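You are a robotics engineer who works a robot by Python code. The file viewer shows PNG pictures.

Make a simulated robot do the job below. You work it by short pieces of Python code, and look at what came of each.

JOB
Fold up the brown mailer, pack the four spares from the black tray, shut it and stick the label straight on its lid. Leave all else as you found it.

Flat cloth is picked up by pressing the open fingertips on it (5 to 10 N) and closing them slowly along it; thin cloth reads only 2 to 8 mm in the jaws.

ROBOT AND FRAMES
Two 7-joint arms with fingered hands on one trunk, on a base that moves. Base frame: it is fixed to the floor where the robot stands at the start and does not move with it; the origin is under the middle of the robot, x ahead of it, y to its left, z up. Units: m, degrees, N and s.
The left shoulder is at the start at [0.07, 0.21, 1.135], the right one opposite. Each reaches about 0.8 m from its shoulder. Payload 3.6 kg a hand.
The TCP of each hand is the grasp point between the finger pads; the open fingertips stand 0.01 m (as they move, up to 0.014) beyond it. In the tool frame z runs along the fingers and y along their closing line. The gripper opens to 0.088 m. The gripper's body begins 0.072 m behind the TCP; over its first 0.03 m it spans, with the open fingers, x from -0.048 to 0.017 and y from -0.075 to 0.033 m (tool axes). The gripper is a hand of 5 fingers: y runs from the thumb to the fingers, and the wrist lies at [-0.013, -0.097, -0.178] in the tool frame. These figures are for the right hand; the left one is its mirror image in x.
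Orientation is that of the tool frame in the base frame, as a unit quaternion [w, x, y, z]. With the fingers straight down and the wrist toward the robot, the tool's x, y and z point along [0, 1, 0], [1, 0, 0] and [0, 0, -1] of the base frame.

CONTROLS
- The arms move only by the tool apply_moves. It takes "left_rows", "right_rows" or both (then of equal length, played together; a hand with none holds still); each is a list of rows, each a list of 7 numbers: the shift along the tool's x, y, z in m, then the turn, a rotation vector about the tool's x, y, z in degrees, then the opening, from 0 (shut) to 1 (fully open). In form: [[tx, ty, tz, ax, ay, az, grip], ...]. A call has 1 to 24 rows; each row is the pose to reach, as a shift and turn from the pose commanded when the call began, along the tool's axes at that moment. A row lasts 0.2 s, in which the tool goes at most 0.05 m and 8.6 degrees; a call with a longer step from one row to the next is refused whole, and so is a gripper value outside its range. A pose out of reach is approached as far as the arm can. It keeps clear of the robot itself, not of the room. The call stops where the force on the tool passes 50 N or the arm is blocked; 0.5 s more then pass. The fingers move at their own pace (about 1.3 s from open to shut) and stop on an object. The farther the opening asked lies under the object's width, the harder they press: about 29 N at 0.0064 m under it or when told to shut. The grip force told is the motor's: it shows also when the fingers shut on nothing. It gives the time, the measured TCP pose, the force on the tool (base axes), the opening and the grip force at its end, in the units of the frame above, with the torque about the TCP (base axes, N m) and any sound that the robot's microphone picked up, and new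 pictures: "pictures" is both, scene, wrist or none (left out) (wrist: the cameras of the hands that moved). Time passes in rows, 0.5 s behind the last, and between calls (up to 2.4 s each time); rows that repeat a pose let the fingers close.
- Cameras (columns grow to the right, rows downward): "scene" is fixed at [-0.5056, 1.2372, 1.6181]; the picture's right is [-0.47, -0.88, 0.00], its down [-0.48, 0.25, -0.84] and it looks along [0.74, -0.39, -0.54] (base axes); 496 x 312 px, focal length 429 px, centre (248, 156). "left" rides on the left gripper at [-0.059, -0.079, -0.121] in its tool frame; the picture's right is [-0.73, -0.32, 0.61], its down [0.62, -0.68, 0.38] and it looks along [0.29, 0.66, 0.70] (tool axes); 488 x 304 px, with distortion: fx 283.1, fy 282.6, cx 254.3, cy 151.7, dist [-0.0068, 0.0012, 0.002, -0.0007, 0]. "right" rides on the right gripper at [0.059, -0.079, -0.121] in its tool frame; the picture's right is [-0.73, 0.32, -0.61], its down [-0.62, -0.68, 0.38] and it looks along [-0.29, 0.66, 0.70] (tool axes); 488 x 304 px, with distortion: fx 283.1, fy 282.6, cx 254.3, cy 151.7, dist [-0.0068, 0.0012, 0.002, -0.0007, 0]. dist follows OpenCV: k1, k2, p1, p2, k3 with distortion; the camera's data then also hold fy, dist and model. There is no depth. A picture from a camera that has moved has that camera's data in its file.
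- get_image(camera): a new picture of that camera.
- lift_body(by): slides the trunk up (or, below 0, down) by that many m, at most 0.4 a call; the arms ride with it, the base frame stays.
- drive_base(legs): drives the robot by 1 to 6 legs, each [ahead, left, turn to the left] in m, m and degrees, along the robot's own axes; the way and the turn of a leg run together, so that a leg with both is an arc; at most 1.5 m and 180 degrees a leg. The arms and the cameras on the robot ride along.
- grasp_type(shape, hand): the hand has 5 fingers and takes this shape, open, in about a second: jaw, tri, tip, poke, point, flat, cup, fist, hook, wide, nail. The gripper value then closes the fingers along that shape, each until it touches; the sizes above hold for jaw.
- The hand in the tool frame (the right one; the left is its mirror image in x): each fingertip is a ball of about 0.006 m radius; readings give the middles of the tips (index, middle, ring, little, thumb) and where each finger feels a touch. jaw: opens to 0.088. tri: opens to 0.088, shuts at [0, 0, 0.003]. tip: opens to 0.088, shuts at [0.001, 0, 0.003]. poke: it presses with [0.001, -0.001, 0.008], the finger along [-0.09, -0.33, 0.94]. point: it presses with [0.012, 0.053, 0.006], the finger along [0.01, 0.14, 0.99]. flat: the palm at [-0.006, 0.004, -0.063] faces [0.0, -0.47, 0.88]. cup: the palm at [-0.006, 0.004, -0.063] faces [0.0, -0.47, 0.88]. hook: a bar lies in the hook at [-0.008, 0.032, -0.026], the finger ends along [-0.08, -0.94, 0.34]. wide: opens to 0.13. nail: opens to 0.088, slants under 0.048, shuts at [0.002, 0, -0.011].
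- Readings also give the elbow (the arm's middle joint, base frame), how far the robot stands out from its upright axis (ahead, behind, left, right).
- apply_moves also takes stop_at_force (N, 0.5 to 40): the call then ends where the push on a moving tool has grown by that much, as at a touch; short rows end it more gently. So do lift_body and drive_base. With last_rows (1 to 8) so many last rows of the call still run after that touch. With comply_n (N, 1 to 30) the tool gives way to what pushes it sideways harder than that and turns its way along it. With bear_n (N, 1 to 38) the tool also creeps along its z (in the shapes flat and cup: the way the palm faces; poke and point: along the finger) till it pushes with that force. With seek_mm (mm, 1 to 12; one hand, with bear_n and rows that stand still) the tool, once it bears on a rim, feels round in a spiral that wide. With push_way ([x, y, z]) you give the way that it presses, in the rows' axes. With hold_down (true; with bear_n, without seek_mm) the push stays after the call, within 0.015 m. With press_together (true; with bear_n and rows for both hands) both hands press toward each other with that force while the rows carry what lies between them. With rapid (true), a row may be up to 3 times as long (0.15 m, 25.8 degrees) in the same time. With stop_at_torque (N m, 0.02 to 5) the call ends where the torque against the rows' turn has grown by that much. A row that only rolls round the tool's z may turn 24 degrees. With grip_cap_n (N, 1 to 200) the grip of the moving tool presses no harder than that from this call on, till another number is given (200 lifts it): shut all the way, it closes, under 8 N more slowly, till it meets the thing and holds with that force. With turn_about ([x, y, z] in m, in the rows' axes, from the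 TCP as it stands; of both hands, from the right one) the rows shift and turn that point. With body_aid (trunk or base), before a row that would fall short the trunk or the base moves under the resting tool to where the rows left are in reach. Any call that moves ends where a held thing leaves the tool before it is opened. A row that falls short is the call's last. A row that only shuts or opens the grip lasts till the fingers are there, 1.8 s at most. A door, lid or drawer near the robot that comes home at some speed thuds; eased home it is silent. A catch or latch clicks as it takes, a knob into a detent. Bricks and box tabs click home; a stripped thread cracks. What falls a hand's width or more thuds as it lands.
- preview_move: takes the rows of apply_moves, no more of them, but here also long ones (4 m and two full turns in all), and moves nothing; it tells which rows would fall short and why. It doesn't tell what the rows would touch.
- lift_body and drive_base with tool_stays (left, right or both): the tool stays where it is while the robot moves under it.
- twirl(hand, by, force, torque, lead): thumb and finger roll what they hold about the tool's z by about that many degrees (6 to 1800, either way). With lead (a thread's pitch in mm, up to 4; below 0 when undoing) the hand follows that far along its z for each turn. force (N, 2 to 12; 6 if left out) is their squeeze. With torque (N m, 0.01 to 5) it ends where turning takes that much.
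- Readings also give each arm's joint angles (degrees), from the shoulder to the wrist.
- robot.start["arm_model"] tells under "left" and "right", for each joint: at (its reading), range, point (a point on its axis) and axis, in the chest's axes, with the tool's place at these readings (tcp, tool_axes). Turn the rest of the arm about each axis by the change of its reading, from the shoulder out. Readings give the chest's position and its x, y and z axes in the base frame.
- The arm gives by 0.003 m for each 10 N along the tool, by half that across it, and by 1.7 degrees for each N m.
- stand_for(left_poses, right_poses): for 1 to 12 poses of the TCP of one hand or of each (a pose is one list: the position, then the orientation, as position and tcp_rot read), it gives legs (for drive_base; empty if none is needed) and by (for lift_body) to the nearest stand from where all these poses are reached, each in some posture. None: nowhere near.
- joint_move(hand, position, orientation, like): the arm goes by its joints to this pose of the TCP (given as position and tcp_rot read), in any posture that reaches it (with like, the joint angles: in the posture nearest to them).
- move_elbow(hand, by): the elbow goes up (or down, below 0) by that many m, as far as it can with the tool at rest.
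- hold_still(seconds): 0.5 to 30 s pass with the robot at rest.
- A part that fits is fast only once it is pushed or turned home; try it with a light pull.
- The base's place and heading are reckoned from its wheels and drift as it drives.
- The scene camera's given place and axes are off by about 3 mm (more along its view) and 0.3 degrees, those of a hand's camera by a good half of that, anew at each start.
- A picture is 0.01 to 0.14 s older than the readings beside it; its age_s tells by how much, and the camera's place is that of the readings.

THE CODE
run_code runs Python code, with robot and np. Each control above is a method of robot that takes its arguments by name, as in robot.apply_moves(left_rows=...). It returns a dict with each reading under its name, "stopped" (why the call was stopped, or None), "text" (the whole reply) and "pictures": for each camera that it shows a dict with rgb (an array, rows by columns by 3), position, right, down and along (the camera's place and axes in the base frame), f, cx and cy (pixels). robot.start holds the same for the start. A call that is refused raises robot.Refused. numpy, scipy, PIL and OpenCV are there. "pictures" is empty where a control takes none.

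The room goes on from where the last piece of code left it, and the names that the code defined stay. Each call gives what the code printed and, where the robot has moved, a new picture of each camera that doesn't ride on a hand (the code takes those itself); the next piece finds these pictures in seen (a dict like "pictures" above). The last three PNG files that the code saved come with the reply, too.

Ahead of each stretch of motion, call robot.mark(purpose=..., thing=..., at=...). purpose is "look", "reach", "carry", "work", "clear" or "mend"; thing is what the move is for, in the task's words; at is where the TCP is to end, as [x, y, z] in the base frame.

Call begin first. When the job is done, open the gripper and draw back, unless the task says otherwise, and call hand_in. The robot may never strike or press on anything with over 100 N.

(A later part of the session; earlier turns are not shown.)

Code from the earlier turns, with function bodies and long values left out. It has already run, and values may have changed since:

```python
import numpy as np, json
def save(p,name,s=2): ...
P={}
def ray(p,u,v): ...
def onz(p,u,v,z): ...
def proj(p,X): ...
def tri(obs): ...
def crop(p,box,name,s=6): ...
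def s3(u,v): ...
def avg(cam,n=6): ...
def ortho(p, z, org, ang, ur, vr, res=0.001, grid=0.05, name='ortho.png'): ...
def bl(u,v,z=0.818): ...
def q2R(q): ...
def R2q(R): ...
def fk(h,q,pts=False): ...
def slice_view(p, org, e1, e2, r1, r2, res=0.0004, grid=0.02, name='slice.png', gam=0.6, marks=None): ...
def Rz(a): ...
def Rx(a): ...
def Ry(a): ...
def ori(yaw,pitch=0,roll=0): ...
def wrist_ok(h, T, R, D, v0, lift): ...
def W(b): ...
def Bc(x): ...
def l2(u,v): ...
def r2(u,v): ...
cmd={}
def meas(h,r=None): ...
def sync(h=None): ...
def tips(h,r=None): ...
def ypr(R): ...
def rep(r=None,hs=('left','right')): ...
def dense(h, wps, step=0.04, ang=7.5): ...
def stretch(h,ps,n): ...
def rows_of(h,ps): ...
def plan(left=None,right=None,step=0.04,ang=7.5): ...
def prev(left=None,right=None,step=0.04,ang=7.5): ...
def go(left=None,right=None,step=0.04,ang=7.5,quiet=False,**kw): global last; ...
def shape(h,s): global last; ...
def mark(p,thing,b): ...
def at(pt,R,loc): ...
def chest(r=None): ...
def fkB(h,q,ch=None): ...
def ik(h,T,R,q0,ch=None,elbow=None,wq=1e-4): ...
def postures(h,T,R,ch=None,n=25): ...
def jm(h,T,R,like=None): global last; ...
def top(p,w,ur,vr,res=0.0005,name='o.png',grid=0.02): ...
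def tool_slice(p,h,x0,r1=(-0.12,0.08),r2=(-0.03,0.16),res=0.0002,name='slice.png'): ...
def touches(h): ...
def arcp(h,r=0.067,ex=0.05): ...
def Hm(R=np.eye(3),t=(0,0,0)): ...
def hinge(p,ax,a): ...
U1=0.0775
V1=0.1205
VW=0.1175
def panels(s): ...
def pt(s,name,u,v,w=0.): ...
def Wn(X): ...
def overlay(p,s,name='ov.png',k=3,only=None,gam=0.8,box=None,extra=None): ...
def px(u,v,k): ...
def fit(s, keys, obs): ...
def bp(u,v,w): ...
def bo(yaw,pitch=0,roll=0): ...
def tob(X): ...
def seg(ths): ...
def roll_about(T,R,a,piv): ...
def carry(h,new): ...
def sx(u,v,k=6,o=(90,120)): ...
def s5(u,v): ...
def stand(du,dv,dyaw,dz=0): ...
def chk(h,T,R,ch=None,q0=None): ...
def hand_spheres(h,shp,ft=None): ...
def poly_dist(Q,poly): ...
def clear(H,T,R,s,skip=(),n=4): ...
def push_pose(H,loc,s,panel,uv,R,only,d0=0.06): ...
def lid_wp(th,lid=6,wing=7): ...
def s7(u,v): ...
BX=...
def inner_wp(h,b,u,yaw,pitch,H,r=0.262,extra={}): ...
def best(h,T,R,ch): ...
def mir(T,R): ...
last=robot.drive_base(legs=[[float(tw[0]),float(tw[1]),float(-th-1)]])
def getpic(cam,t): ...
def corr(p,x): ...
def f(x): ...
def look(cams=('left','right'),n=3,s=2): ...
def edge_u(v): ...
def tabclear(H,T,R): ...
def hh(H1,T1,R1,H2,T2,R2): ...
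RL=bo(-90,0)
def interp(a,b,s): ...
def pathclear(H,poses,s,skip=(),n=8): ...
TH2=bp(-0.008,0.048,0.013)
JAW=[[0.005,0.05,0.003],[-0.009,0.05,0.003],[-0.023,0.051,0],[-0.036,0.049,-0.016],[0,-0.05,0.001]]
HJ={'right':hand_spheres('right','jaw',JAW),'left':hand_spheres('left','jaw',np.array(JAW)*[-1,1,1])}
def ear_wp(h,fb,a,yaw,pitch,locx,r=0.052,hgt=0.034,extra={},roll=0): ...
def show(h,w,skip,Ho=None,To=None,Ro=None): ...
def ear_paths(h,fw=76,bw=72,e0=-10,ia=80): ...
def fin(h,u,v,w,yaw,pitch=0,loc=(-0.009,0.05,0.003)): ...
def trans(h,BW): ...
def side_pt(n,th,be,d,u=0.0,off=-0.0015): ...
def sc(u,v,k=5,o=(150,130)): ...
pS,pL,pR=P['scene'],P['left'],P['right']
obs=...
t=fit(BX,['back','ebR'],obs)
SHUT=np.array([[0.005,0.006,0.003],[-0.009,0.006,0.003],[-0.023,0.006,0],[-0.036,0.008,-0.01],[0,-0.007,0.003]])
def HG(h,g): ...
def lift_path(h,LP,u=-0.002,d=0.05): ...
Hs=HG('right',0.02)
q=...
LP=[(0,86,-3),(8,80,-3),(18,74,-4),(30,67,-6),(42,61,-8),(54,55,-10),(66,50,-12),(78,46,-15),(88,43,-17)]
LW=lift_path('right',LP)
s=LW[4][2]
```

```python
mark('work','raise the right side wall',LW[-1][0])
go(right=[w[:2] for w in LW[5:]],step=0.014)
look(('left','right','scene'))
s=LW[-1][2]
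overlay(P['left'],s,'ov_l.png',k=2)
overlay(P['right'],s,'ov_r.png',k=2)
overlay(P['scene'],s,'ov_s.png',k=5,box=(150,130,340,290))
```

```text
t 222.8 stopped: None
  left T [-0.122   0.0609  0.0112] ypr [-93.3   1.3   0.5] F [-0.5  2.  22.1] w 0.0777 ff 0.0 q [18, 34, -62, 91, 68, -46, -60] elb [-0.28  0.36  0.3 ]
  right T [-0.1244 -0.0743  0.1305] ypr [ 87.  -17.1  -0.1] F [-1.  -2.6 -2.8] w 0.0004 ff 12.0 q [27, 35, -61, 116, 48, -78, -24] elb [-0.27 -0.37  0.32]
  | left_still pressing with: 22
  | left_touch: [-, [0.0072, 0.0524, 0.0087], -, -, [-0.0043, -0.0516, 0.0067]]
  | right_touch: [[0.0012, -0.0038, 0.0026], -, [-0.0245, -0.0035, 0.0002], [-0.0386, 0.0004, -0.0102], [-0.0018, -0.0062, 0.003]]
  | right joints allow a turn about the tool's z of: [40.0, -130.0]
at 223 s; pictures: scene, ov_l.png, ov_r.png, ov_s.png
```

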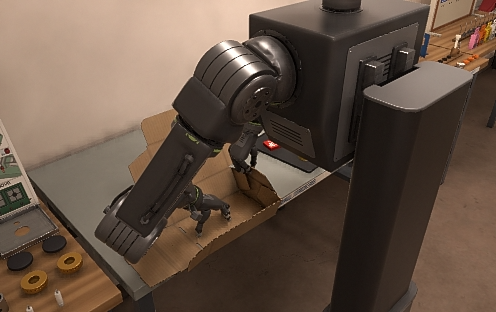

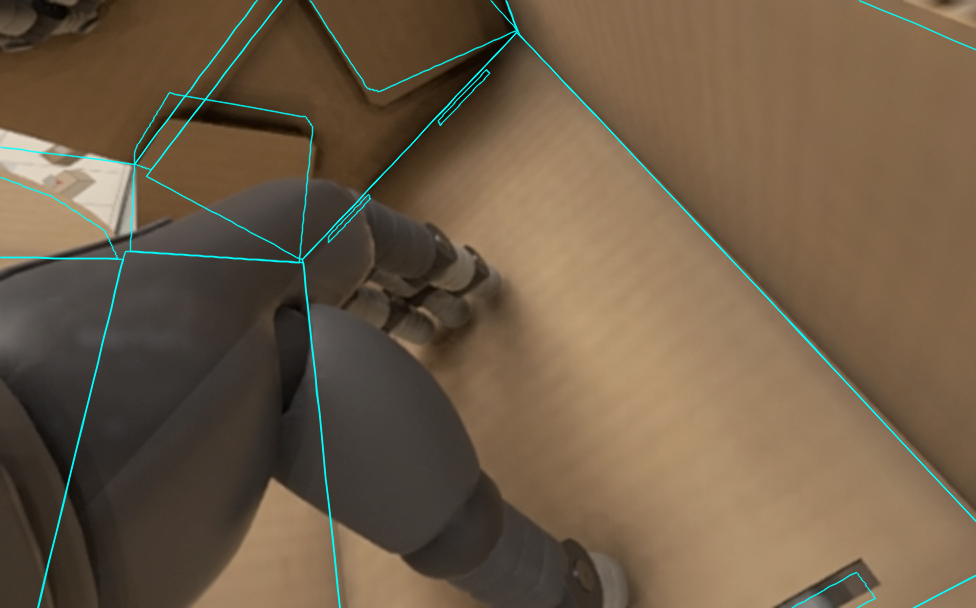

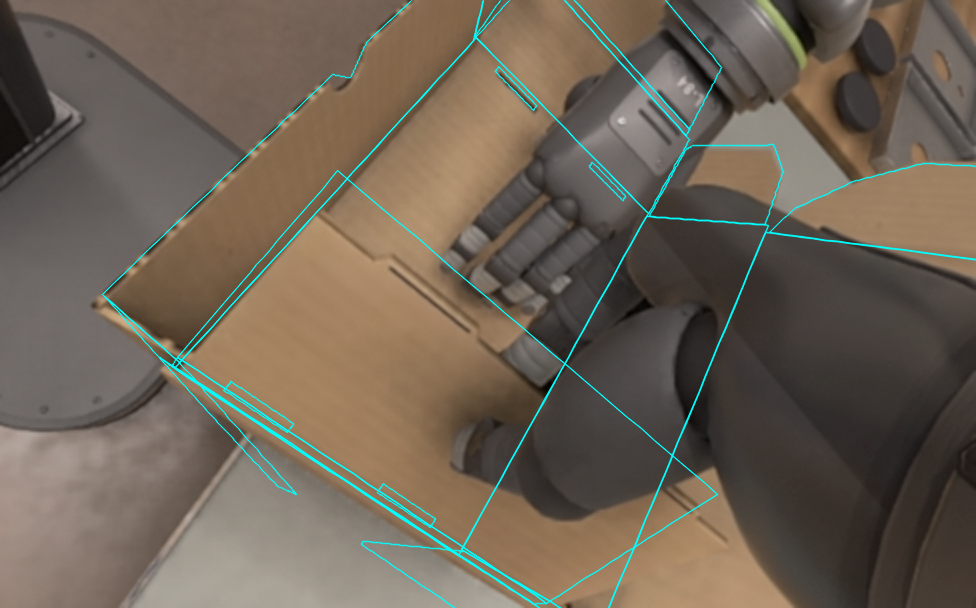

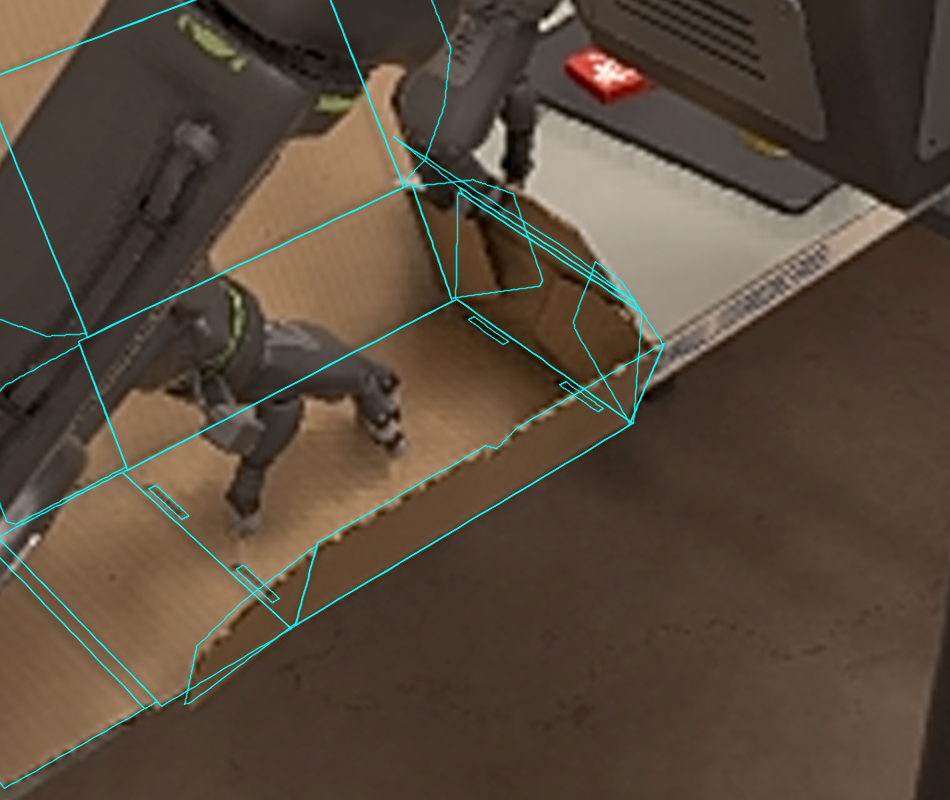

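```python
BK=lift_path('right',[(72,54,-13),(56,68,-9)])
T1,R1=BK[-1][:2]
up=[BK[0][:2],(T1,R1),(T1+[0,0.001,0.002],R1,0.25),(T1+[0,0.004,0.012],bo(88,-6),0.5),(T1+[-0.008,0.006,0.032],bo(84,-3),0.6),(T1+[-0.035,0.008,0.04],bo(76,0),0.6)]
mark('clear','right side wall',up[-1][0])
go(right=up,step=0.016)
look(('left','right','scene'))
s=dict(BX,oR=48,iR=80)
overlay(P['left'],s,'ov_l.png',k=2)
overlay(P['right'],s,'ov_r.png',k=2)
overlay(P['scene'],s,'ov_s.png',k=5,box=(150,130,340,290))
```

```text
t 226.6 stopped: None
  left T [-0.122   0.0612  0.0111] ypr [-93.2   1.3   0.5] F [-1.2  3.  20.7] w 0.0777 ff 0.1 q [18, 35, -62, 91, 68, -46, -60] elb [-0.28  0.36  0.3 ]
  right T [-0.1598 -0.1148  0.1597] ypr [72.7  0.  -0.1] F [-0.1 -0.1 -0.2] w 0.0526 ff 0.1 q [14, 57, -54, 131, 52, -51, -16] elb [-0.34 -0.45  0.37]
  | left_still pressing with: 22
  | left_touch: [-, [0.0073, 0.0529, 0.0087], -, -, [-0.0041, -0.052, 0.0072]]
  | right joints allow a turn about the tool's z of: [100.0, -240.0]
at 227 s; pictures: scene, ov_l.png, ov_r.png, ov_s.png
```

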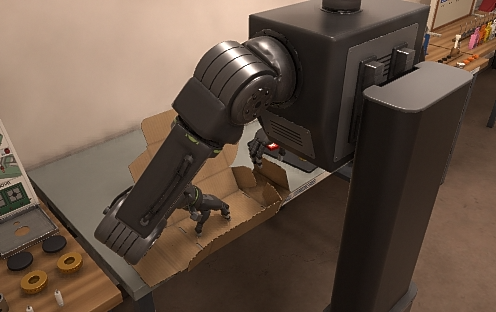

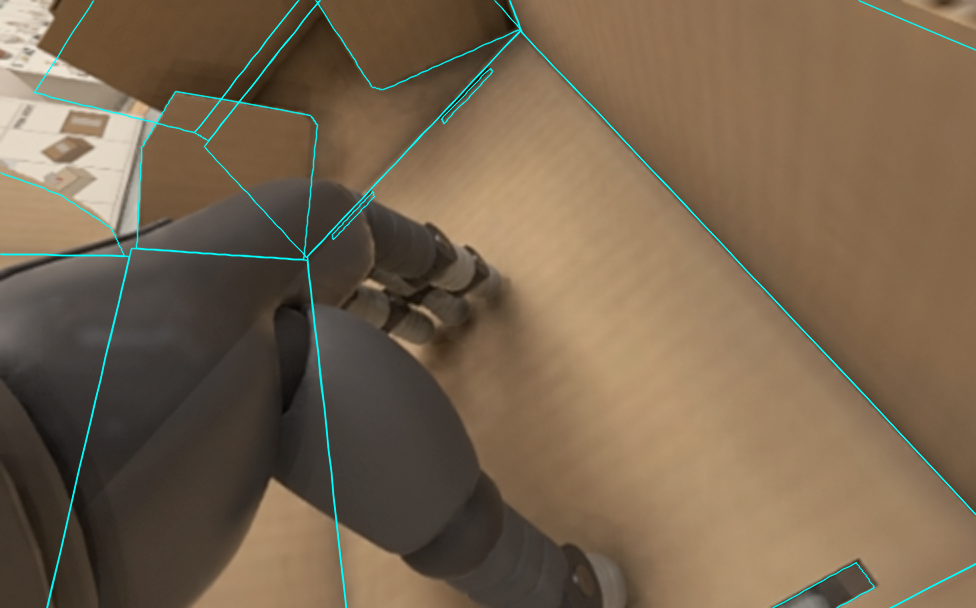

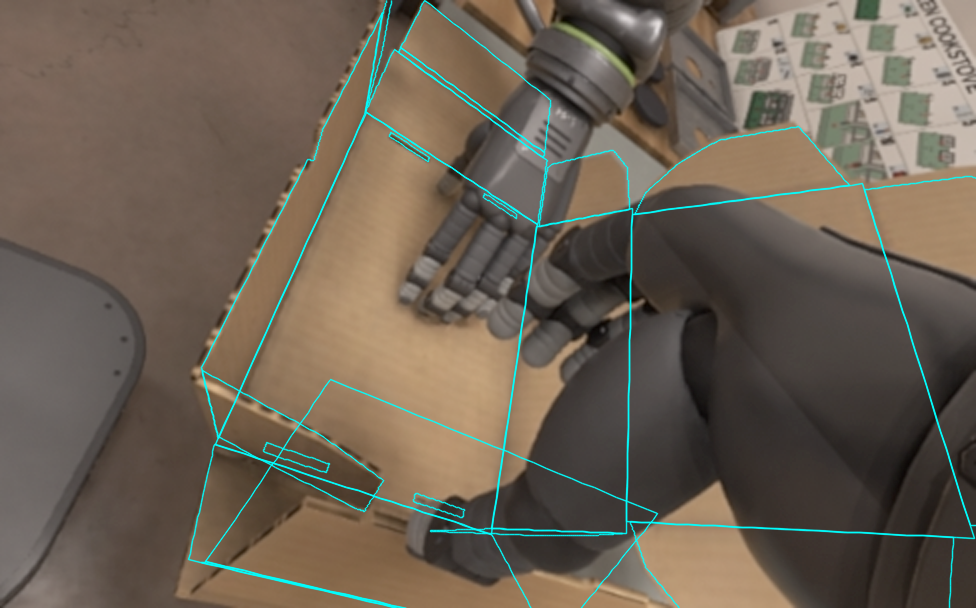

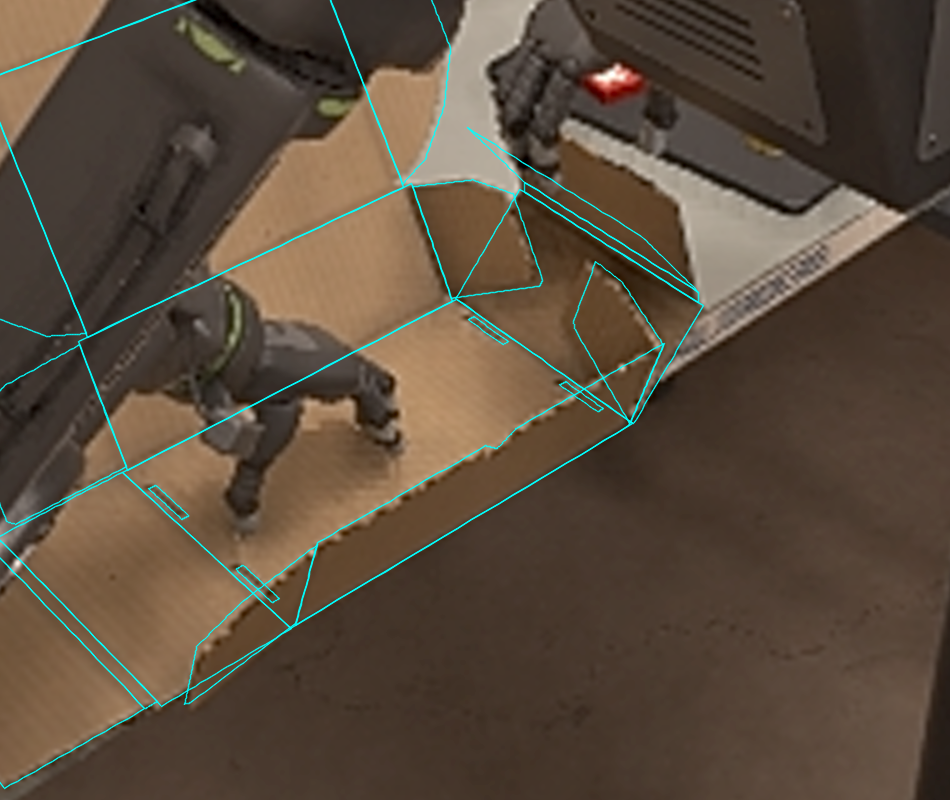

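```python
pS,pL,pR=P['scene'],P['left'],P['right']
obs=[(pR,px(305,502,2),'iR',(-0.072,-0.2815,-0.002)),(pR,px(180,595,2),'oR',(-0.078,-0.1985,-0.002)),(pL,px(38,46,2),'iR',(0.072,-0.2815)),(pS,sc(676,198),'iR',(-0.072,-0.2815))]
t=fit(dict(BX,oR=45,iR=62),['oR','iR'],obs)
BX.update(oR=t['oR'],iR=t['iR'],front=71)
THB=np.array([0,-0.05,0.001])
def lhold(yaw,pitch,tu=0.058,tv=0.243,w=0.0095):
    R=bo(yaw,pitch); return at(bp(tu,tv,w),R,THB),R
for pitch in (14,20,25):
  print('pitch',pitch)
  for yaw in (-35,-42,-48,-55,-62,-68,-74,-80):
    T,R=lhold(yaw,pitch)
    # back angle at which the ear touches
    for b in np.arange(55,100,1.):
        c=[x for x in clear(HJ['left'],T,R,dict(BX,back=b),n=20) if x[1] in('ebL',)][0]
        X=T+HJ['left'][0]@R.T; M=panels(dict(BX,back=b))['ebL'][0]; i=HJ['left'][2].index('f0_1.0'); side=((X[i]-M[:3,3])@M[:3,2])
        if c[0]>0 and side<0: break
    print(yaw,'back',b,c[2],c[3],[x[:3] for x in clear(HJ['left'],T,R,dict(BX,back=b),n=20) if x[1] in('wL','lid')],best('left',T,R,None))
```

```text
{'oR': 41.4464, 'iR': 64.2805} res [-4.8 -1.2 -3.8 -4.7 -0.8  1.1  2.   0.8]
pitch 14
-35 back 55.0 f0_0.6 [0.147, 0.191, -0.007] [(0.0374, 'wL', 'f1_0.5'), (0.0717, 'lid', 'f0_0.8')] 43 [1, 41, -33, 85, 75, -20, -44]
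-42 back 66.0 f0_0.5 [0.147, 0.186, -0.008] [(0.0347, 'wL', 'f1_0.4'), (0.0666, 'lid', 'f0_0.8')] 42 [3, 42, -34, 83, 88, -24, -60]
-48 back 74.0 f0_0.4 [0.15, 0.185, -0.006] [(0.0337, 'wL', 'f1_0.2'), (0.0625, 'lid', 'f0_0.6')] 45 [3, 39, -30, 81, 91, -32, -69]
-55 back 84.0 f0_0.4 [0.147, 0.18, -0.011] [(0.0326, 'wL', 'f0_0.0'), (0.0588, 'lid', 'f0_0.6')] 41 [9, 43, -39, 78, 103, -33, -79]
-62 back 91.0 f0_0.4 [0.145, 0.176, -0.011] [(0.0302, 'wL', 'f0_0.0'), (0.0548, 'lid', 'f0_0.6')] 41 [10, 43, -39, 76, 105, -40, -86]
-68 back 97.0 f0_0.4 [0.145, 0.173, -0.011] [(0.0287, 'wL', 'f0_0.0'), (0.0519, 'lid', 'f0_0.6')] 37 [14, 43, -43, 74, 109, -43, -91]
-74 back 99.0 f0_0.4 [0.145, 0.171, -0.006] [(0.0273, 'wL', 'f0_0.0'), (0.0458, 'lid', 'f1_0.5')] 36 [28, 48, -68, 71, -51, 39, 77]
-80 back 99.0 f0_0.4 [0.147, 0.17, 0.002] [(0.0246, 'wL', 'f1_0.4'), (0.0396, 'lid', 'f1_0.5')] 35 [29, 47, -68, 69, -52, 45, 74]
pitch 20
-35 back 55.0 f0_0.8 [0.148, 0.191, -0.007] [(0.0383, 'wL', 'f1_0.5'), (0.071, 'lid', 'f0_1.0')] 48 [-5, 36, -22, 84, 90, -22, -67]
-42 back 63.0 f0_0.6 [0.148, 0.187, -0.003] [(0.0328, 'wL', 'f1_0.5'), (0.065, 'lid', 'f0_0.9')] 49 [-4, 34, -18, 81, 94, -32, -76]
-48 back 74.0 f0_0.6 [0.144, 0.181, -0.011] [(0.0323, 'wL', 'f1_0.4'), (0.0621, 'lid', 'f0_0.9')] 44 [2, 41, -31, 79, 109, -30, -86]
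-55 back 83.0 f0_0.5 [0.148, 0.18, -0.009] [(0.0323, 'wL', 'f1_0.4'), (0.0583, 'lid', 'f0_0.8')] 44 [4, 41, -31, 76, 111, -37, -91]
-62 back 91.0 f0_0.5 [0.146, 0.176, -0.011] [(0.0324, 'wL', 'f1_0.2'), (0.0546, 'lid', 'f0_0.8')] 37 [7, 40, -33, 73, 112, -44, -96]
-68 back 97.0 f0_0.5 [0.145, 0.174, -0.011] [(0.0312, 'wL', 'f0_0.1'), (0.0516, 'lid', 'f0_0.8')] 36 [22, 48, -60, 70, -43, 39, 71]
-74 back 99.0 f0_0.5 [0.146, 0.172, -0.006] [(0.0289, 'wL', 'f1_0.4'), (0.0479, 'lid', 'f1_0.6')] 35 [24, 47, -61, 68, -45, 45, 69]
-80 back 99.0 f0_0.5 [0.147, 0.171, 0.001] [(0.0232, 'wL', 'f1_0.4'), (0.0421, 'lid', 'f1_0.6')] 29 [26, 46, -63, 65, -46, 51, 67]
pitch 25
-35 back 55.0 f0_0.9 [0.149, 0.19, -0.008] [(0.0402, 'wL', 'f1_0.6'), (0.0706, 'lid', 'f0_1.0')] 50 [-9, 27, -9, 82, 95, -31, -81]
-42 back 61.0 f0_0.9 [0.144, 0.182, -0.009] [(0.0344, 'wL', 'f1_0.6'), (0.0635, 'lid', 'f0_1.0')] 48 [-4, 37, -22, 80, 113, -29, -92]
-48 back 73.0 f0_0.8 [0.145, 0.18, -0.011] [(0.0311, 'wL', 'f1_0.5'), (0.0608, 'lid', 'f0_1.0')] 46 [-1, 37, -23, 77, 115, -35, -95]
-55 back 83.0 f0_0.6 [0.147, 0.18, -0.01] [(0.0312, 'wL', 'f1_0.4'), (0.0574, 'lid', 'f0_1.0')] 39 [2, 38, -25, 74, 116, -41, -99]
-62 back 90.0 f0_0.6 [0.145, 0.176, -0.01] [(0.0304, 'wL', 'f1_0.4'), (0.0533, 'lid', 'f0_1.0')] 37 [16, 47, -52, 70, -37, 39, 66]
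-68 back 96.0 f0_0.6 [0.145, 0.173, -0.01] [(0.0306, 'wL', 'f1_0.4'), (0.0502, 'lid', 'f0_1.0')] 36 [19, 46, -55, 67, -39, 45, 65]
-74 back 99.0 f0_0.6 [0.145, 0.171, -0.006] [(0.028, 'wL', 'f1_0.4'), (0.0467, 'lid', 'f0_1.0')] 30 [22, 45, -57, 64, -41, 51, 63]
-80 back 99.0 f0_0.6 [0.146, 0.17, 0.001] [(0.0225, 'wL', 'f1_0.5'), (0.0443, 'lid', 'f0_1.0')] 24 [24, 44, -59, 60, -42, 57, 62]
at 227 s; pictures: none, as the robot has not moved
```

```python
def sub(H,pref):
    i=[k for k,n in enumerate(H[2]) if n.startswith(pref)]; return H[0][i],H[1][i],[H[2][k] for k in i]
def mind(H,T,R,s,only):
    return [x for x in clear(H,T,R,s,skip=[k for k in panels(s) if k not in only],n=9) if x[1]!='table'][0]
def roll_wp(h,th,pitch,g,rt,u=-0.012,yaw=90,gap=0.0,verbose=True,be0=60):
    sg,n=(1,'R') if h=='right' else (-1,'L'); H=HG(h,g); R=bo(sg*yaw,pitch); s=dict(BX,**{'o'+n:th,'i'+n:100})
    Ht=sub(H,('th',)); loc=Ht[0][-1]
    T,c=push_pose(Ht,loc,s,'o'+n,(u,-sg*(V1+rt)),R,('o'+n,'s'+n))
    T=T-panels(s)['o'+n][0][:3,2]*gap
    Hf=sub(H,('f','palm'))
    bt=None
    for be in np.arange(195,be0,-1.):
        s2=dict(s,**{'i'+n:be}); c2=mind(Hf,T,R,s2,('i'+n,'s'+n))
        if c2[0]<0 and be<185: bt=be; break
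    tip=tob(pt(s2,'i'+n,0,-sg*0.2845))
    if verbose: print('th',th,'p',pitch,'g',g,'T',tob(T).round(3),'thumb',c[2],c[1],round(abs(c[3][1])-V1,3),'| beta',bt,c2[2],c2[1],'d',round(abs(c2[3][1])-0.2055,3),'tip',tip[1:].round(3),'tab',tabclear(H,T,R))
    return T,R,g
RP=[(42,48,0.8,0.07),(52,44,0.8,0.068),(62,39,0.8,0.066),(72,33,0.78,0.065),(82,27,0.75,0.064),(90,21,0.72,0.063),(90,12,0.68,0.06),(90,4,0.6,0.056),(90,-1,0.5,0.052),(90,-3,0.38,0.048),(90,-3,0.26,0.045),(90,-2,0.16,0.043),(90,-2,0.08,0.042)]
q=None
for a in RP:
    T,R,g=roll_wp('right',*a); q=chk('right',T,R,None,q)
```

```text
th 42 p 48 g 0.8 T [-0.012 -0.154  0.076] thumb th_1.0 oR 0.071 | beta 108.0 f0_1.0 iR d 0.069 tip [-0.109  0.102] tab (0.0363, 'th_1.0')
right [-3, 29, -17, 73, 119, -80, -116] 0.0 [-0.39 -0.35  0.27]
th 52 p 44 g 0.8 T [-0.012 -0.143  0.082] thumb th_1.0 oR 0.069 | beta 103.0 f0_1.0 iR d 0.068 tip [-0.095  0.105] tab (0.0442, 'th_1.0')
right [-5, 30, -18, 80, 115, -75, -111] 0.0 [-0.39 -0.35  0.28]
th 62 p 39 g 0.8 T [-0.012 -0.13   0.086] thumb th_1.0 oR 0.066 | beta 99.0 f0_1.0 iR d 0.067 tip [-0.08   0.104] tab (0.0503, 'th_1.0')
right [-5, 31, -20, 86, 110, -69, -105] 0.0 [-0.4  -0.36  0.28]
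th 72 p 33 g 0.78 T [-0.012 -0.118  0.087] thumb th_1.0 oR 0.066 | beta 96.0 f0_1.0 iR d 0.064 tip [-0.064  0.1  ] tab (0.0554, 'th_1.0')
right [-5, 32, -23, 92, 103, -64, -97] 0.0 [-0.4  -0.36  0.28]
th 82 p 27 g 0.75 T [-0.012 -0.106  0.087] thumb th_1.0 oR 0.065 | beta 93.0 f0_1.0 iR d 0.06 tip [-0.048  0.093] tab (0.0585, 'th_1.0')
right [-4, 33, -26, 97, 94, -60, -88] 0.0 [-0.39 -0.36  0.28]
th 90 p 21 g 0.72 T [-0.012 -0.096  0.084] thumb th_1.0 oR 0.064 | beta 93.0 f0_1.0 iR d 0.057 tip [-0.037  0.082] tab (0.0595, 'th_1.0')
right [-3, 33, -29, 100, 85, -59, -79] 0.0 [-0.38 -0.36  0.28]
th 90 p 12 g 0.68 T [-0.012 -0.096  0.076] thumb th_1.0 oR 0.059 | beta 107.0 f0_1.0 iR d 0.056 tip [-0.039  0.062] tab (0.0565, 'th_1.0')
right [-1, 32, -32, 103, 72, -60, -68] 0.0 [-0.38 -0.36  0.28]
th 90 p 4 g 0.6 T [-0.012 -0.098  0.067] thumb th_1.0 oR 0.055 | beta 123.0 f0_1.0 iR d 0.054 tip [-0.048  0.041] tab (0.0525, 'th_1.0')
right [1, 31, -35, 105, 61, -63, -60] 0.0 [-0.37 -0.35  0.28]
th 90 p -1 g 0.5 T [-0.012 -0.101  0.061] thumb th_1.0 oR 0.051 | beta 137.0 f0_1.0 iR d 0.05 tip [-0.06   0.026] tab (0.047, 'f0_1.0')
right [2, 30, -37, 105, 55, -65, -56] 0.0 [-0.36 -0.35  0.28]
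th 90 p -3 g 0.38 T [-0.012 -0.106  0.056] thumb th_1.0 oR 0.048 | beta 151.0 f0_1.0 iR d 0.045 tip [-0.075  0.014] tab (0.0418, 'f0_1.0')
right [3, 30, -37, 105, 53, -66, -55] 0.0 [-0.36 -0.35  0.28]
th 90 p -3 g 0.26 T [-0.012 -0.112  0.053] thumb th_1.0 oR 0.045 | beta 164.0 f0_1.0 iR d 0.041 tip [-0.092  0.006] tab (0.0396, 'f0_1.0')
right [2, 31, -37, 104, 54, -66, -56] 0.0 [-0.36 -0.35  0.28]
th 90 p -2 g 0.16 T [-0.012 -0.116  0.05 ] thumb th_1.0 oR 0.043 | beta 177.0 f1_1.0 iR d 0.037 tip [-0.109  0.002] tab (0.0387, 'f0_1.0')
right [2, 32, -36, 103, 55, -65, -58] 0.0 [-0.37 -0.35  0.28]
th 90 p -2 g 0.08 T [-0.012 -0.12   0.049] thumb th_1.0 oR 0.042 | beta 184.0 f2_1.0 iR d 0.034 tip [-0.119  0.002] tab (0.0381, 'f0_1.0')
right [2, 32, -36, 103, 56, -64, -59] 0.0 [-0.37 -0.36  0.28]
at 227 s; pictures: none, as the robot has not moved
```

```python
H6=HG('right',0.6)
Rn=bo(55,0)
def nudge(a):
    return push_pose(H6,np.array([-0.02,0.032,0.005]),dict(BX,front=a),'front',(-(U1+0.058),-0.075),Rn,('front',))
N0,c0=nudge(71); N1,c1=nudge(87); print(tob(N0),c0,tob(N1),c1)
NU=[(N0+Rz(BX['yaw'])@[-0.012,0,0.045],bo(60,0)),(N0+Rz(BX['yaw'])@[-0.008,0,0.004],Rn),(N1,Rn)]
pathclear(H6,[cmd['right']]+NU,BX)
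RP=[(42,42,0.85,0.077),(52,41,0.84,0.072),(62,38,0.82,0.068),(72,33,0.78,0.066),(82,27,0.75,0.064),(90,21,0.72,0.063)]
RW=[roll_wp('right',*a,yaw=min(90,82+i*2)) for i,a in enumerate(RP)]
R_pre=(RW[0][0]+Rz(BX['yaw'])@[0,-0.055,0.008],RW[0][1],0.85)
GO=[(N0+Rz(BX['yaw'])@[-0.015,-0.02,0.012],bo(58,5),0.65),(bp(-0.135,-0.19,0.085),bo(66,20),0.75),(bp(-0.08,-0.225,0.088),bo(76,35),0.85),R_pre]
pathclear(HG('right',0.8),[NU[-1]]+GO,dict(BX,front=77))
print('left')
LH0=lhold(-25,16,0.052,0.238); LH1=lhold(-55,16,0.052,0.238)
LG=[(TH2+[0,0.003,0.03],RL),(bp(0.0,0.13,0.07),bo(-70,5)),(bp(0.03,0.225,0.085),bo(-45,11)),(LH0[0]+[0.004,0.012,0.045],bo(-27,15)),(LH0[0]+[0,0,0.004],LH0[1])]
pathclear(HJ['left'],[cmd['left']]+LG,BX)
for b in (84,87,90): print(b,mind(HJ['left'],*LH1,dict(BX,back=b),('ebL',)))
prev(left=LG,right=NU+GO+RW)
```

```text
[-0.16070572 -0.08974134  0.05265305] (0.0001, 'front', 'f3_0.8', [-0.16, -0.082, -0.008]) [-0.13941983 -0.08974134  0.06465503] (0.0001, 'front', 'f3_0.9', [-0.158, -0.083, -0.009])
  seg 0 (0.0059, 'iR', 'th_1.0', [-0.063, -0.294, -0.0]) tab (0.1209, 'f2_1.0')
  seg 1 (0.008, 'front', 'f3_0.9', [-0.159, -0.083, -0.017]) tab (0.0992, 'f3_1.0')
  seg 2 (-0.0062, 'front', 'f2_0.9', [-0.148, -0.073, -0.003]) tab (0.0811, 'f2_1.0')
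th 42 p 42 g 0.85 T [-0.008 -0.154  0.079] thumb th_1.0 oR 0.078 | beta 109.0 f0_1.0 iR d 0.073 tip [-0.109  0.1  ] tab (0.041, 'th_1.0')
th 52 p 41 g 0.84 T [-0.009 -0.142  0.085] thumb th_1.0 oR 0.073 | beta 103.0 f0_1.0 iR d 0.072 tip [-0.095  0.105] tab (0.0474, 'th_1.0')
th 62 p 38 g 0.82 T [-0.01  -0.13   0.088] thumb th_1.0 oR 0.068 | beta 98.0 f0_1.0 iR d 0.069 tip [-0.08   0.105] tab (0.0521, 'th_1.0')
th 72 p 33 g 0.78 T [-0.011 -0.118  0.088] thumb th_1.0 oR 0.067 | beta 95.0 f0_1.0 iR d 0.064 tip [-0.064  0.101] tab (0.0563, 'th_1.0')
th 82 p 27 g 0.75 T [-0.012 -0.106  0.087] thumb th_1.0 oR 0.065 | beta 93.0 f0_1.0 iR d 0.06 tip [-0.048  0.093] tab (0.0585, 'th_1.0')
th 90 p 21 g 0.72 T [-0.012 -0.096  0.084] thumb th_1.0 oR 0.064 | beta 93.0 f0_1.0 iR d 0.057 tip [-0.037  0.082] tab (0.0595, 'th_1.0')
  seg 0 (-0.0063, 'front', 'f2_0.9', [-0.148, -0.067, -0.002]) tab (0.0782, 'f2_1.0')
  seg 1 (0.0098, 'iR', 'f3_1.0', [-0.088, -0.255, -0.006]) tab (0.1068, 'f2_1.0')
  seg 2 (0.0002, 'iR', 'f2_1.0', [-0.073, -0.247, -0.009]) tab (0.0763, 'th_1.0')
  seg 3 (-0.0018, 'iR', 'f0_1.0', [-0.008, -0.255, -0.007]) tab (0.0499, 'th_1.0')
left
  seg 0 (-0.0065, 'base', 'th_1.0', [-0.007, 0.097, -0.0]) tab (-0.0039, 'th_1.0')
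  seg 1 (0.031, 'base', 'f0_1.0', [-0.013, 0.001, 0.037]) tab (0.034, 'f0_1.0')
  seg 2 (0.0405, 'ebL', 'f2_1.0', [0.155, 0.191, 0.044]) tab (0.0581, 'th_1.0')
  seg 3 (0.0221, 'ebL', 'f0_1.0', [0.165, 0.197, 0.01]) tab (0.0488, 'th_1.0')
  seg 4 (0.004, 'iL', 'th_1.0', [0.052, 0.238, 0.01]) tab (0.007, 'th_1.0')
84 (-0.0041, 'ebL', 'f0_0.4', [0.149, 0.177, -0.003])
87 (-0.0025, 'ebL', 'f0_0.4', [0.148, 0.177, -0.007])
90 (0.0005, 'ebL', 'f0_0.4', [0.148, 0.177, -0.011])
24 rows; every row is in reach
left fingertips at the last pose, as now bent (base frame): [[0.421, 1.084, 0.86], [0.425, 1.097, 0.859], [0.428, 1.111, 0.862], [0.424, 1.125, 0.878], [0.33, 1.107, 0.837]]
right fingertips at the last pose, as now bent (base frame): [[0.331, 0.799, 0.912], [0.345, 0.802, 0.913], [0.359, 0.804, 0.916], [0.37, 0.806, 0.926], [0.35, 0.74, 0.891]]
at 229 s; pictures: scene
```

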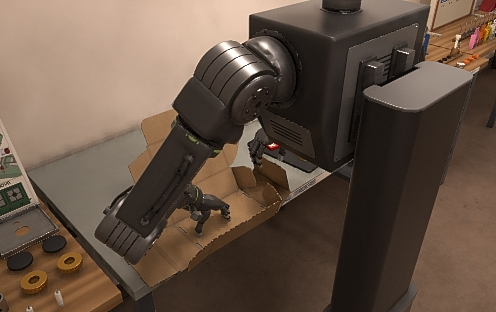

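```python
N1b=N1+[0,0,-0.008]
R_pre=(RW[0][0]+Rz(BX['yaw'])@[0,-0.068,0.008],RW[0][1],0.85)
GO=[(N0+Rz(BX['yaw'])@[-0.012,-0.015,0.008],bo(58,3),0.62),(bp(-0.14,-0.195,0.085),bo(66,20),0.75),(bp(-0.085,-0.243,0.088),bo(76,35),0.85),R_pre]
mark('work','push the front wall upright',N1b)
go(right=[NU[0],NU[1],(N1b,Rn,None,0.012),GO[0]],step=0.03)
mark('reach','right side wall and left flap of the mailer',R_pre[0])
LG[0]=(cmd['left'][0]+[0,0.003,0.035],cmd['left'][1],None,0.02)
go(left=LG,right=GO[1:],step=0.04)
look(('left','right','scene'))
s=dict(BX,front=77)
overlay(P['left'],s,'ov_l.png',k=2)
overlay(P['right'],s,'ov_r.png',k=2)
overlay(P['scene'],s,'ov_s.png',k=5,box=(110,120,340,300))
```

```text
t 232.3 stopped: None
  left T [-0.1222  0.0612  0.0113] ypr [-93.1   1.6   0.6] F [ 0.6  2.2 23.1] w 0.0778 ff 0.0 q [18, 35, -62, 91, 68, -46, -60] elb [-0.28  0.36  0.3 ]
  right T [-0.2962 -0.0816  0.061 ] ypr [54.5  3.  -0.1] F [ 0.4 -0.1 -0.3] w 0.054 ff 0.0 q [-24, 48, -52, 127, -4, -35, 14] elb [-0.48 -0.42  0.34]
  | left_still pressing with: 22
  | left_touch: [-, [0.0066, 0.0528, 0.0101], -, -, [-0.0043, -0.0515, 0.0068]]
  | right joints allow a turn about the tool's z of: [60.0, -210.0]
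t 236.4 stopped: None
  left T [-0.0101  0.2264  0.0264] ypr [-28.4  14.9   1. ] F [ 0.5  0.3 -0.6] w 0.0837 ff 0.1 q [-5, 39, -28, 91, 41, -17, -10] elb [-0.38  0.4   0.3 ]
  right T [-0.1363 -0.2053  0.0892] ypr [78.6 41.9  0.1] F [-0.2 -1.4  0.1] w 0.0746 ff 0.1 q [10, 58, -59, 81, -17, 57, 44] elb [-0.35 -0.46  0.37]
  | left joints allow a turn about the tool's z of: [10.0, -50.0]
  | right joints allow a turn about the tool's z of: [160.0, -210.0]
at 236 s; pictures: scene, ov_l.png, ov_r.png, ov_s.png
```

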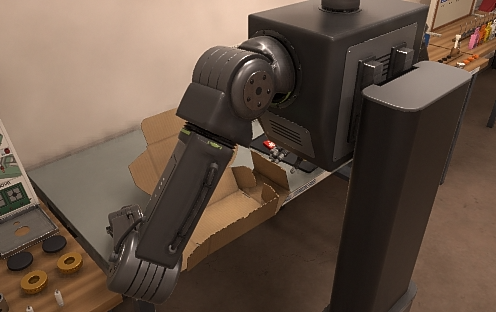

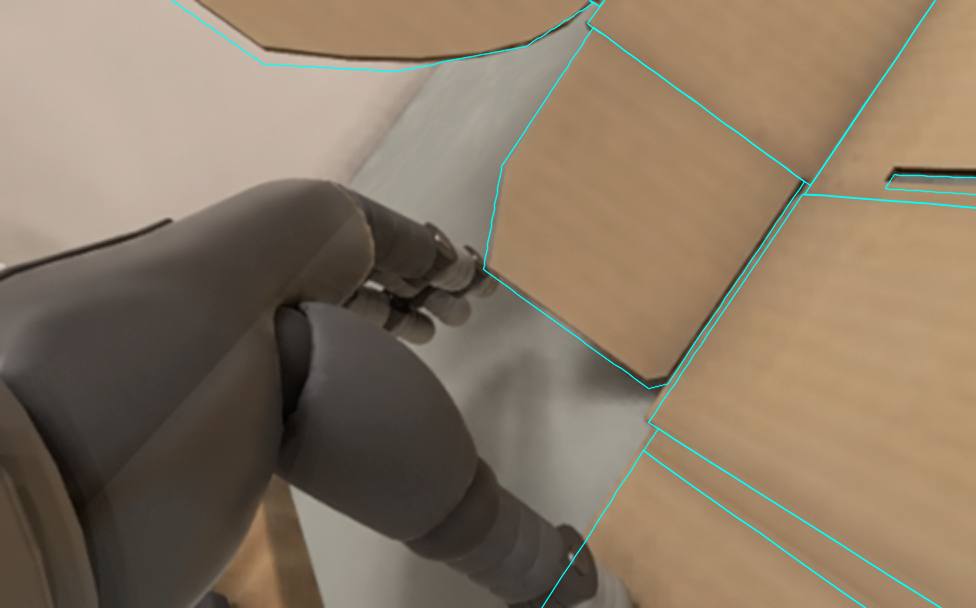

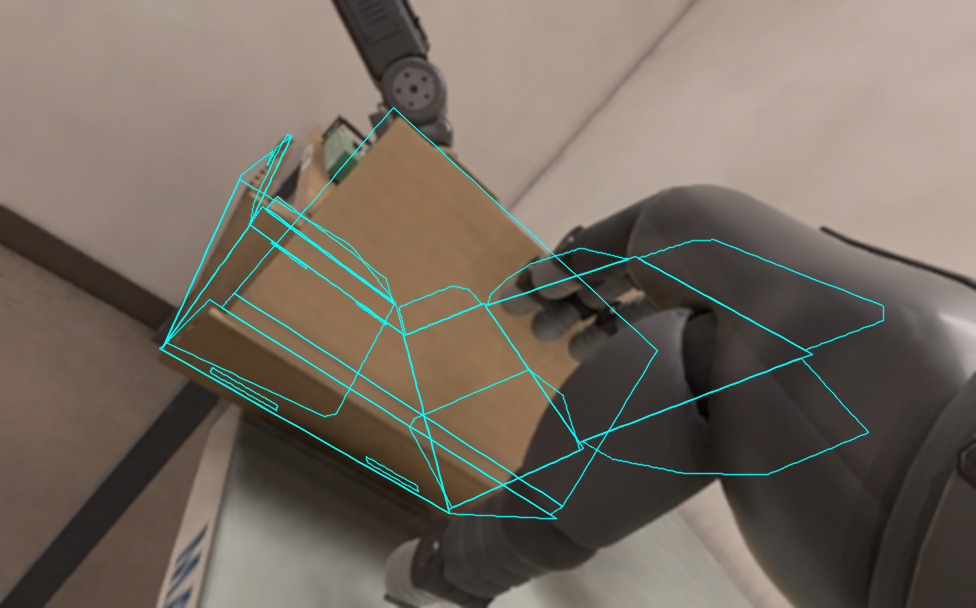

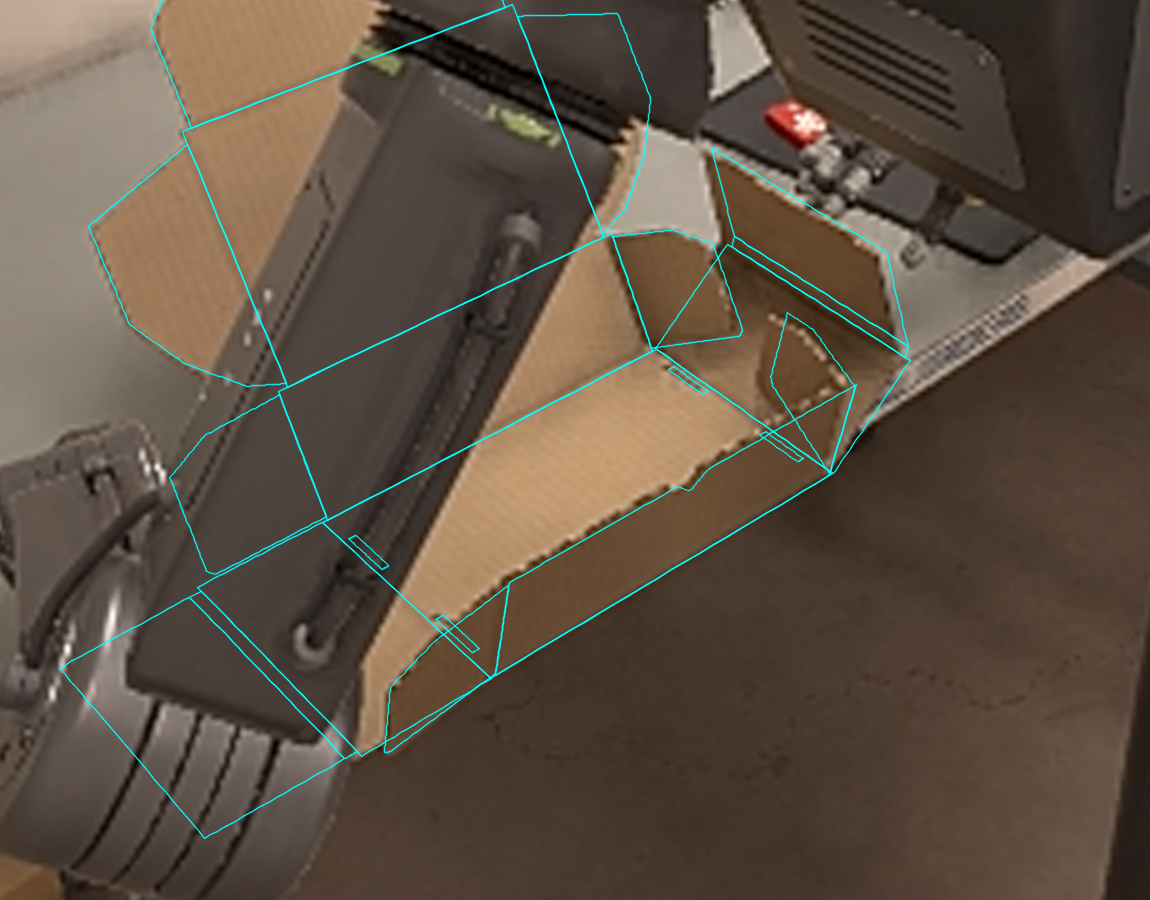

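```python
BX['front']=78
sync('left')
LT=[lhold(y,16,0.052,0.238) for y in (-25,-30,-35,-40,-45,-50,-54)]
prev(left=LT)
RP2=[(90,12,0.68,0.06),(90,4,0.6,0.056),(90,-1,0.5,0.052),(90,-3,0.38,0.048),(90,-3,0.26,0.045),(90,-2,0.16,0.043),(90,-2,0.08,0.042)]
RW2=[roll_wp('right',*a,verbose=False) for a in RP2]
prev(right=RW+RW2)
q=None
for T,R in LT: q=chk('left',T,R,None,q)
q=None
for T,R,g in RW+RW2: q=chk('right',T,R,None,q)
```

```text
7 rows; every row is in reach
left fingertips at the last pose, as now bent (base frame): [[0.4, 1.041, 0.858], [0.409, 1.051, 0.857], [0.418, 1.062, 0.86], [0.422, 1.076, 0.875], [0.33, 1.107, 0.831]]
16 rows; every row is in reach
right fingertips at the last pose, as now bent (base frame): [[0.334, 0.787, 0.864], [0.347, 0.79, 0.865], [0.361, 0.794, 0.868], [0.374, 0.796, 0.881], [0.359, 0.704, 0.869]]
left [-4, 40, -31, 89, 44, -14, -10] 0.0 [-0.37  0.4   0.31]
left [3, 47, -43, 88, 52, -9, -13] 0.0 [-0.34  0.42  0.33]
left [16, 52, -62, 86, 58, -1, -11] 0.0 [-0.31  0.44  0.35]
left [30, 55, -82, 85, 54, 6, -1] 0.0 [-0.27  0.44  0.38]
left [40, 55, -96, 83, 49, 11, 8] 0.0 [-0.25  0.44  0.39]
left [47, 53, -106, 81, 43, 15, 15] 0.0 [-0.23  0.44  0.41]
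left [52, 52, -113, 80, 40, 19, 19] 0.0 [-0.22  0.43  0.41]
right [12, 52, -62, 84, -20, 48, 46] 0.0 [-0.34 -0.44  0.35]
right [14, 52, -64, 87, -23, 46, 48] 0.0 [-0.33 -0.44  0.35]
right [18, 52, -67, 90, -27, 42, 53] 0.0 [-0.33 -0.44  0.35]
right [23, 53, -73, 94, -33, 36, 60] 0.0 [-0.31 -0.44  0.36]
right [31, 53, -81, 97, -42, 30, 71] 0.0 [-0.29 -0.44  0.37]
right [40, 52, -92, 101, -51, 22, 84] 0.0 [-0.26 -0.43  0.39]
right [62, 46, -119, 104, -56, 8, 100] 0.0 [-0.2  -0.42  0.43]
right [55, 46, -109, 105, -105, 20, 146] 0.0 [-0.21 -0.42  0.41]
right [54, 45, -107, 105, -115, 26, 155] 0.0 [-0.21 -0.41  0.4 ]
right [53, 45, -107, 105, -117, 27, 157] 0.0 [-0.21 -0.41  0.4 ]
right [54, 45, -107, 104, -116, 27, 155] 0.0 [-0.21 -0.41  0.4 ]
right [54, 46, -108, 104, -113, 25, 152] 0.0 [-0.21 -0.41  0.4 ]
right [54, 46, -108, 104, -112, 24, 151] 0.0 [-0.22 -0.41  0.4 ]
at 236 s; pictures: scene
```

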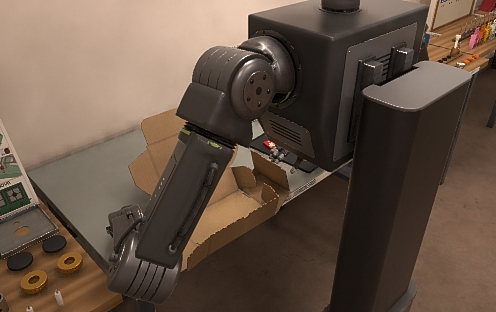

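```python
Rc=cmd['left'][1]; pw=[float(x) for x in Rc.T@np.array([0,0,-1.])]
mark('work','hold the mailer down and its back wall upright',LT[-1][0])
LT0=[(T+[0,0,0.002],R) for T,R in LT]
go(left=[LT0[0]]*4+LT0[1:]+[LT0[-1]],bear_n=14,push_way=pw,hold_down=True)
look(('left','right','scene'))
s=dict(BX,back=88)
overlay(P['left'],s,'ov_l.png',k=2)
overlay(P['right'],s,'ov_r.png',k=2)
overlay(P['scene'],s,'ov_s.png',k=5,box=(110,100,340,300))
```

```text
t 239.4 stopped: None
  left T [-0.025   0.2062  0.0214] ypr [-56.7  15.2  -0.1] F [-1.   0.7 14.8] w 0.0817 ff 0.0 q [54, 51, -117, 81, 46, 18, 14] elb [-0.21  0.43  0.42]
  right T [-0.1366 -0.2074  0.088 ] ypr [78.8 42.   0.1] F [-0.5 -0.8  0.7] w 0.0746 ff 0.1 q [11, 58, -59, 80, -17, 57, 44] elb [-0.35 -0.46  0.37]
  | left_still pressing with: 14
  | left_touch: [[-0.0138, 0.0311, -0.0389], -, -, -, [-0.0052, -0.0566, 0.0061]]
  | left joints allow a turn about the tool's z of: [250.0, -10.0]
at 240 s; pictures: scene, ov_l.png, ov_r.png, ov_s.png
```

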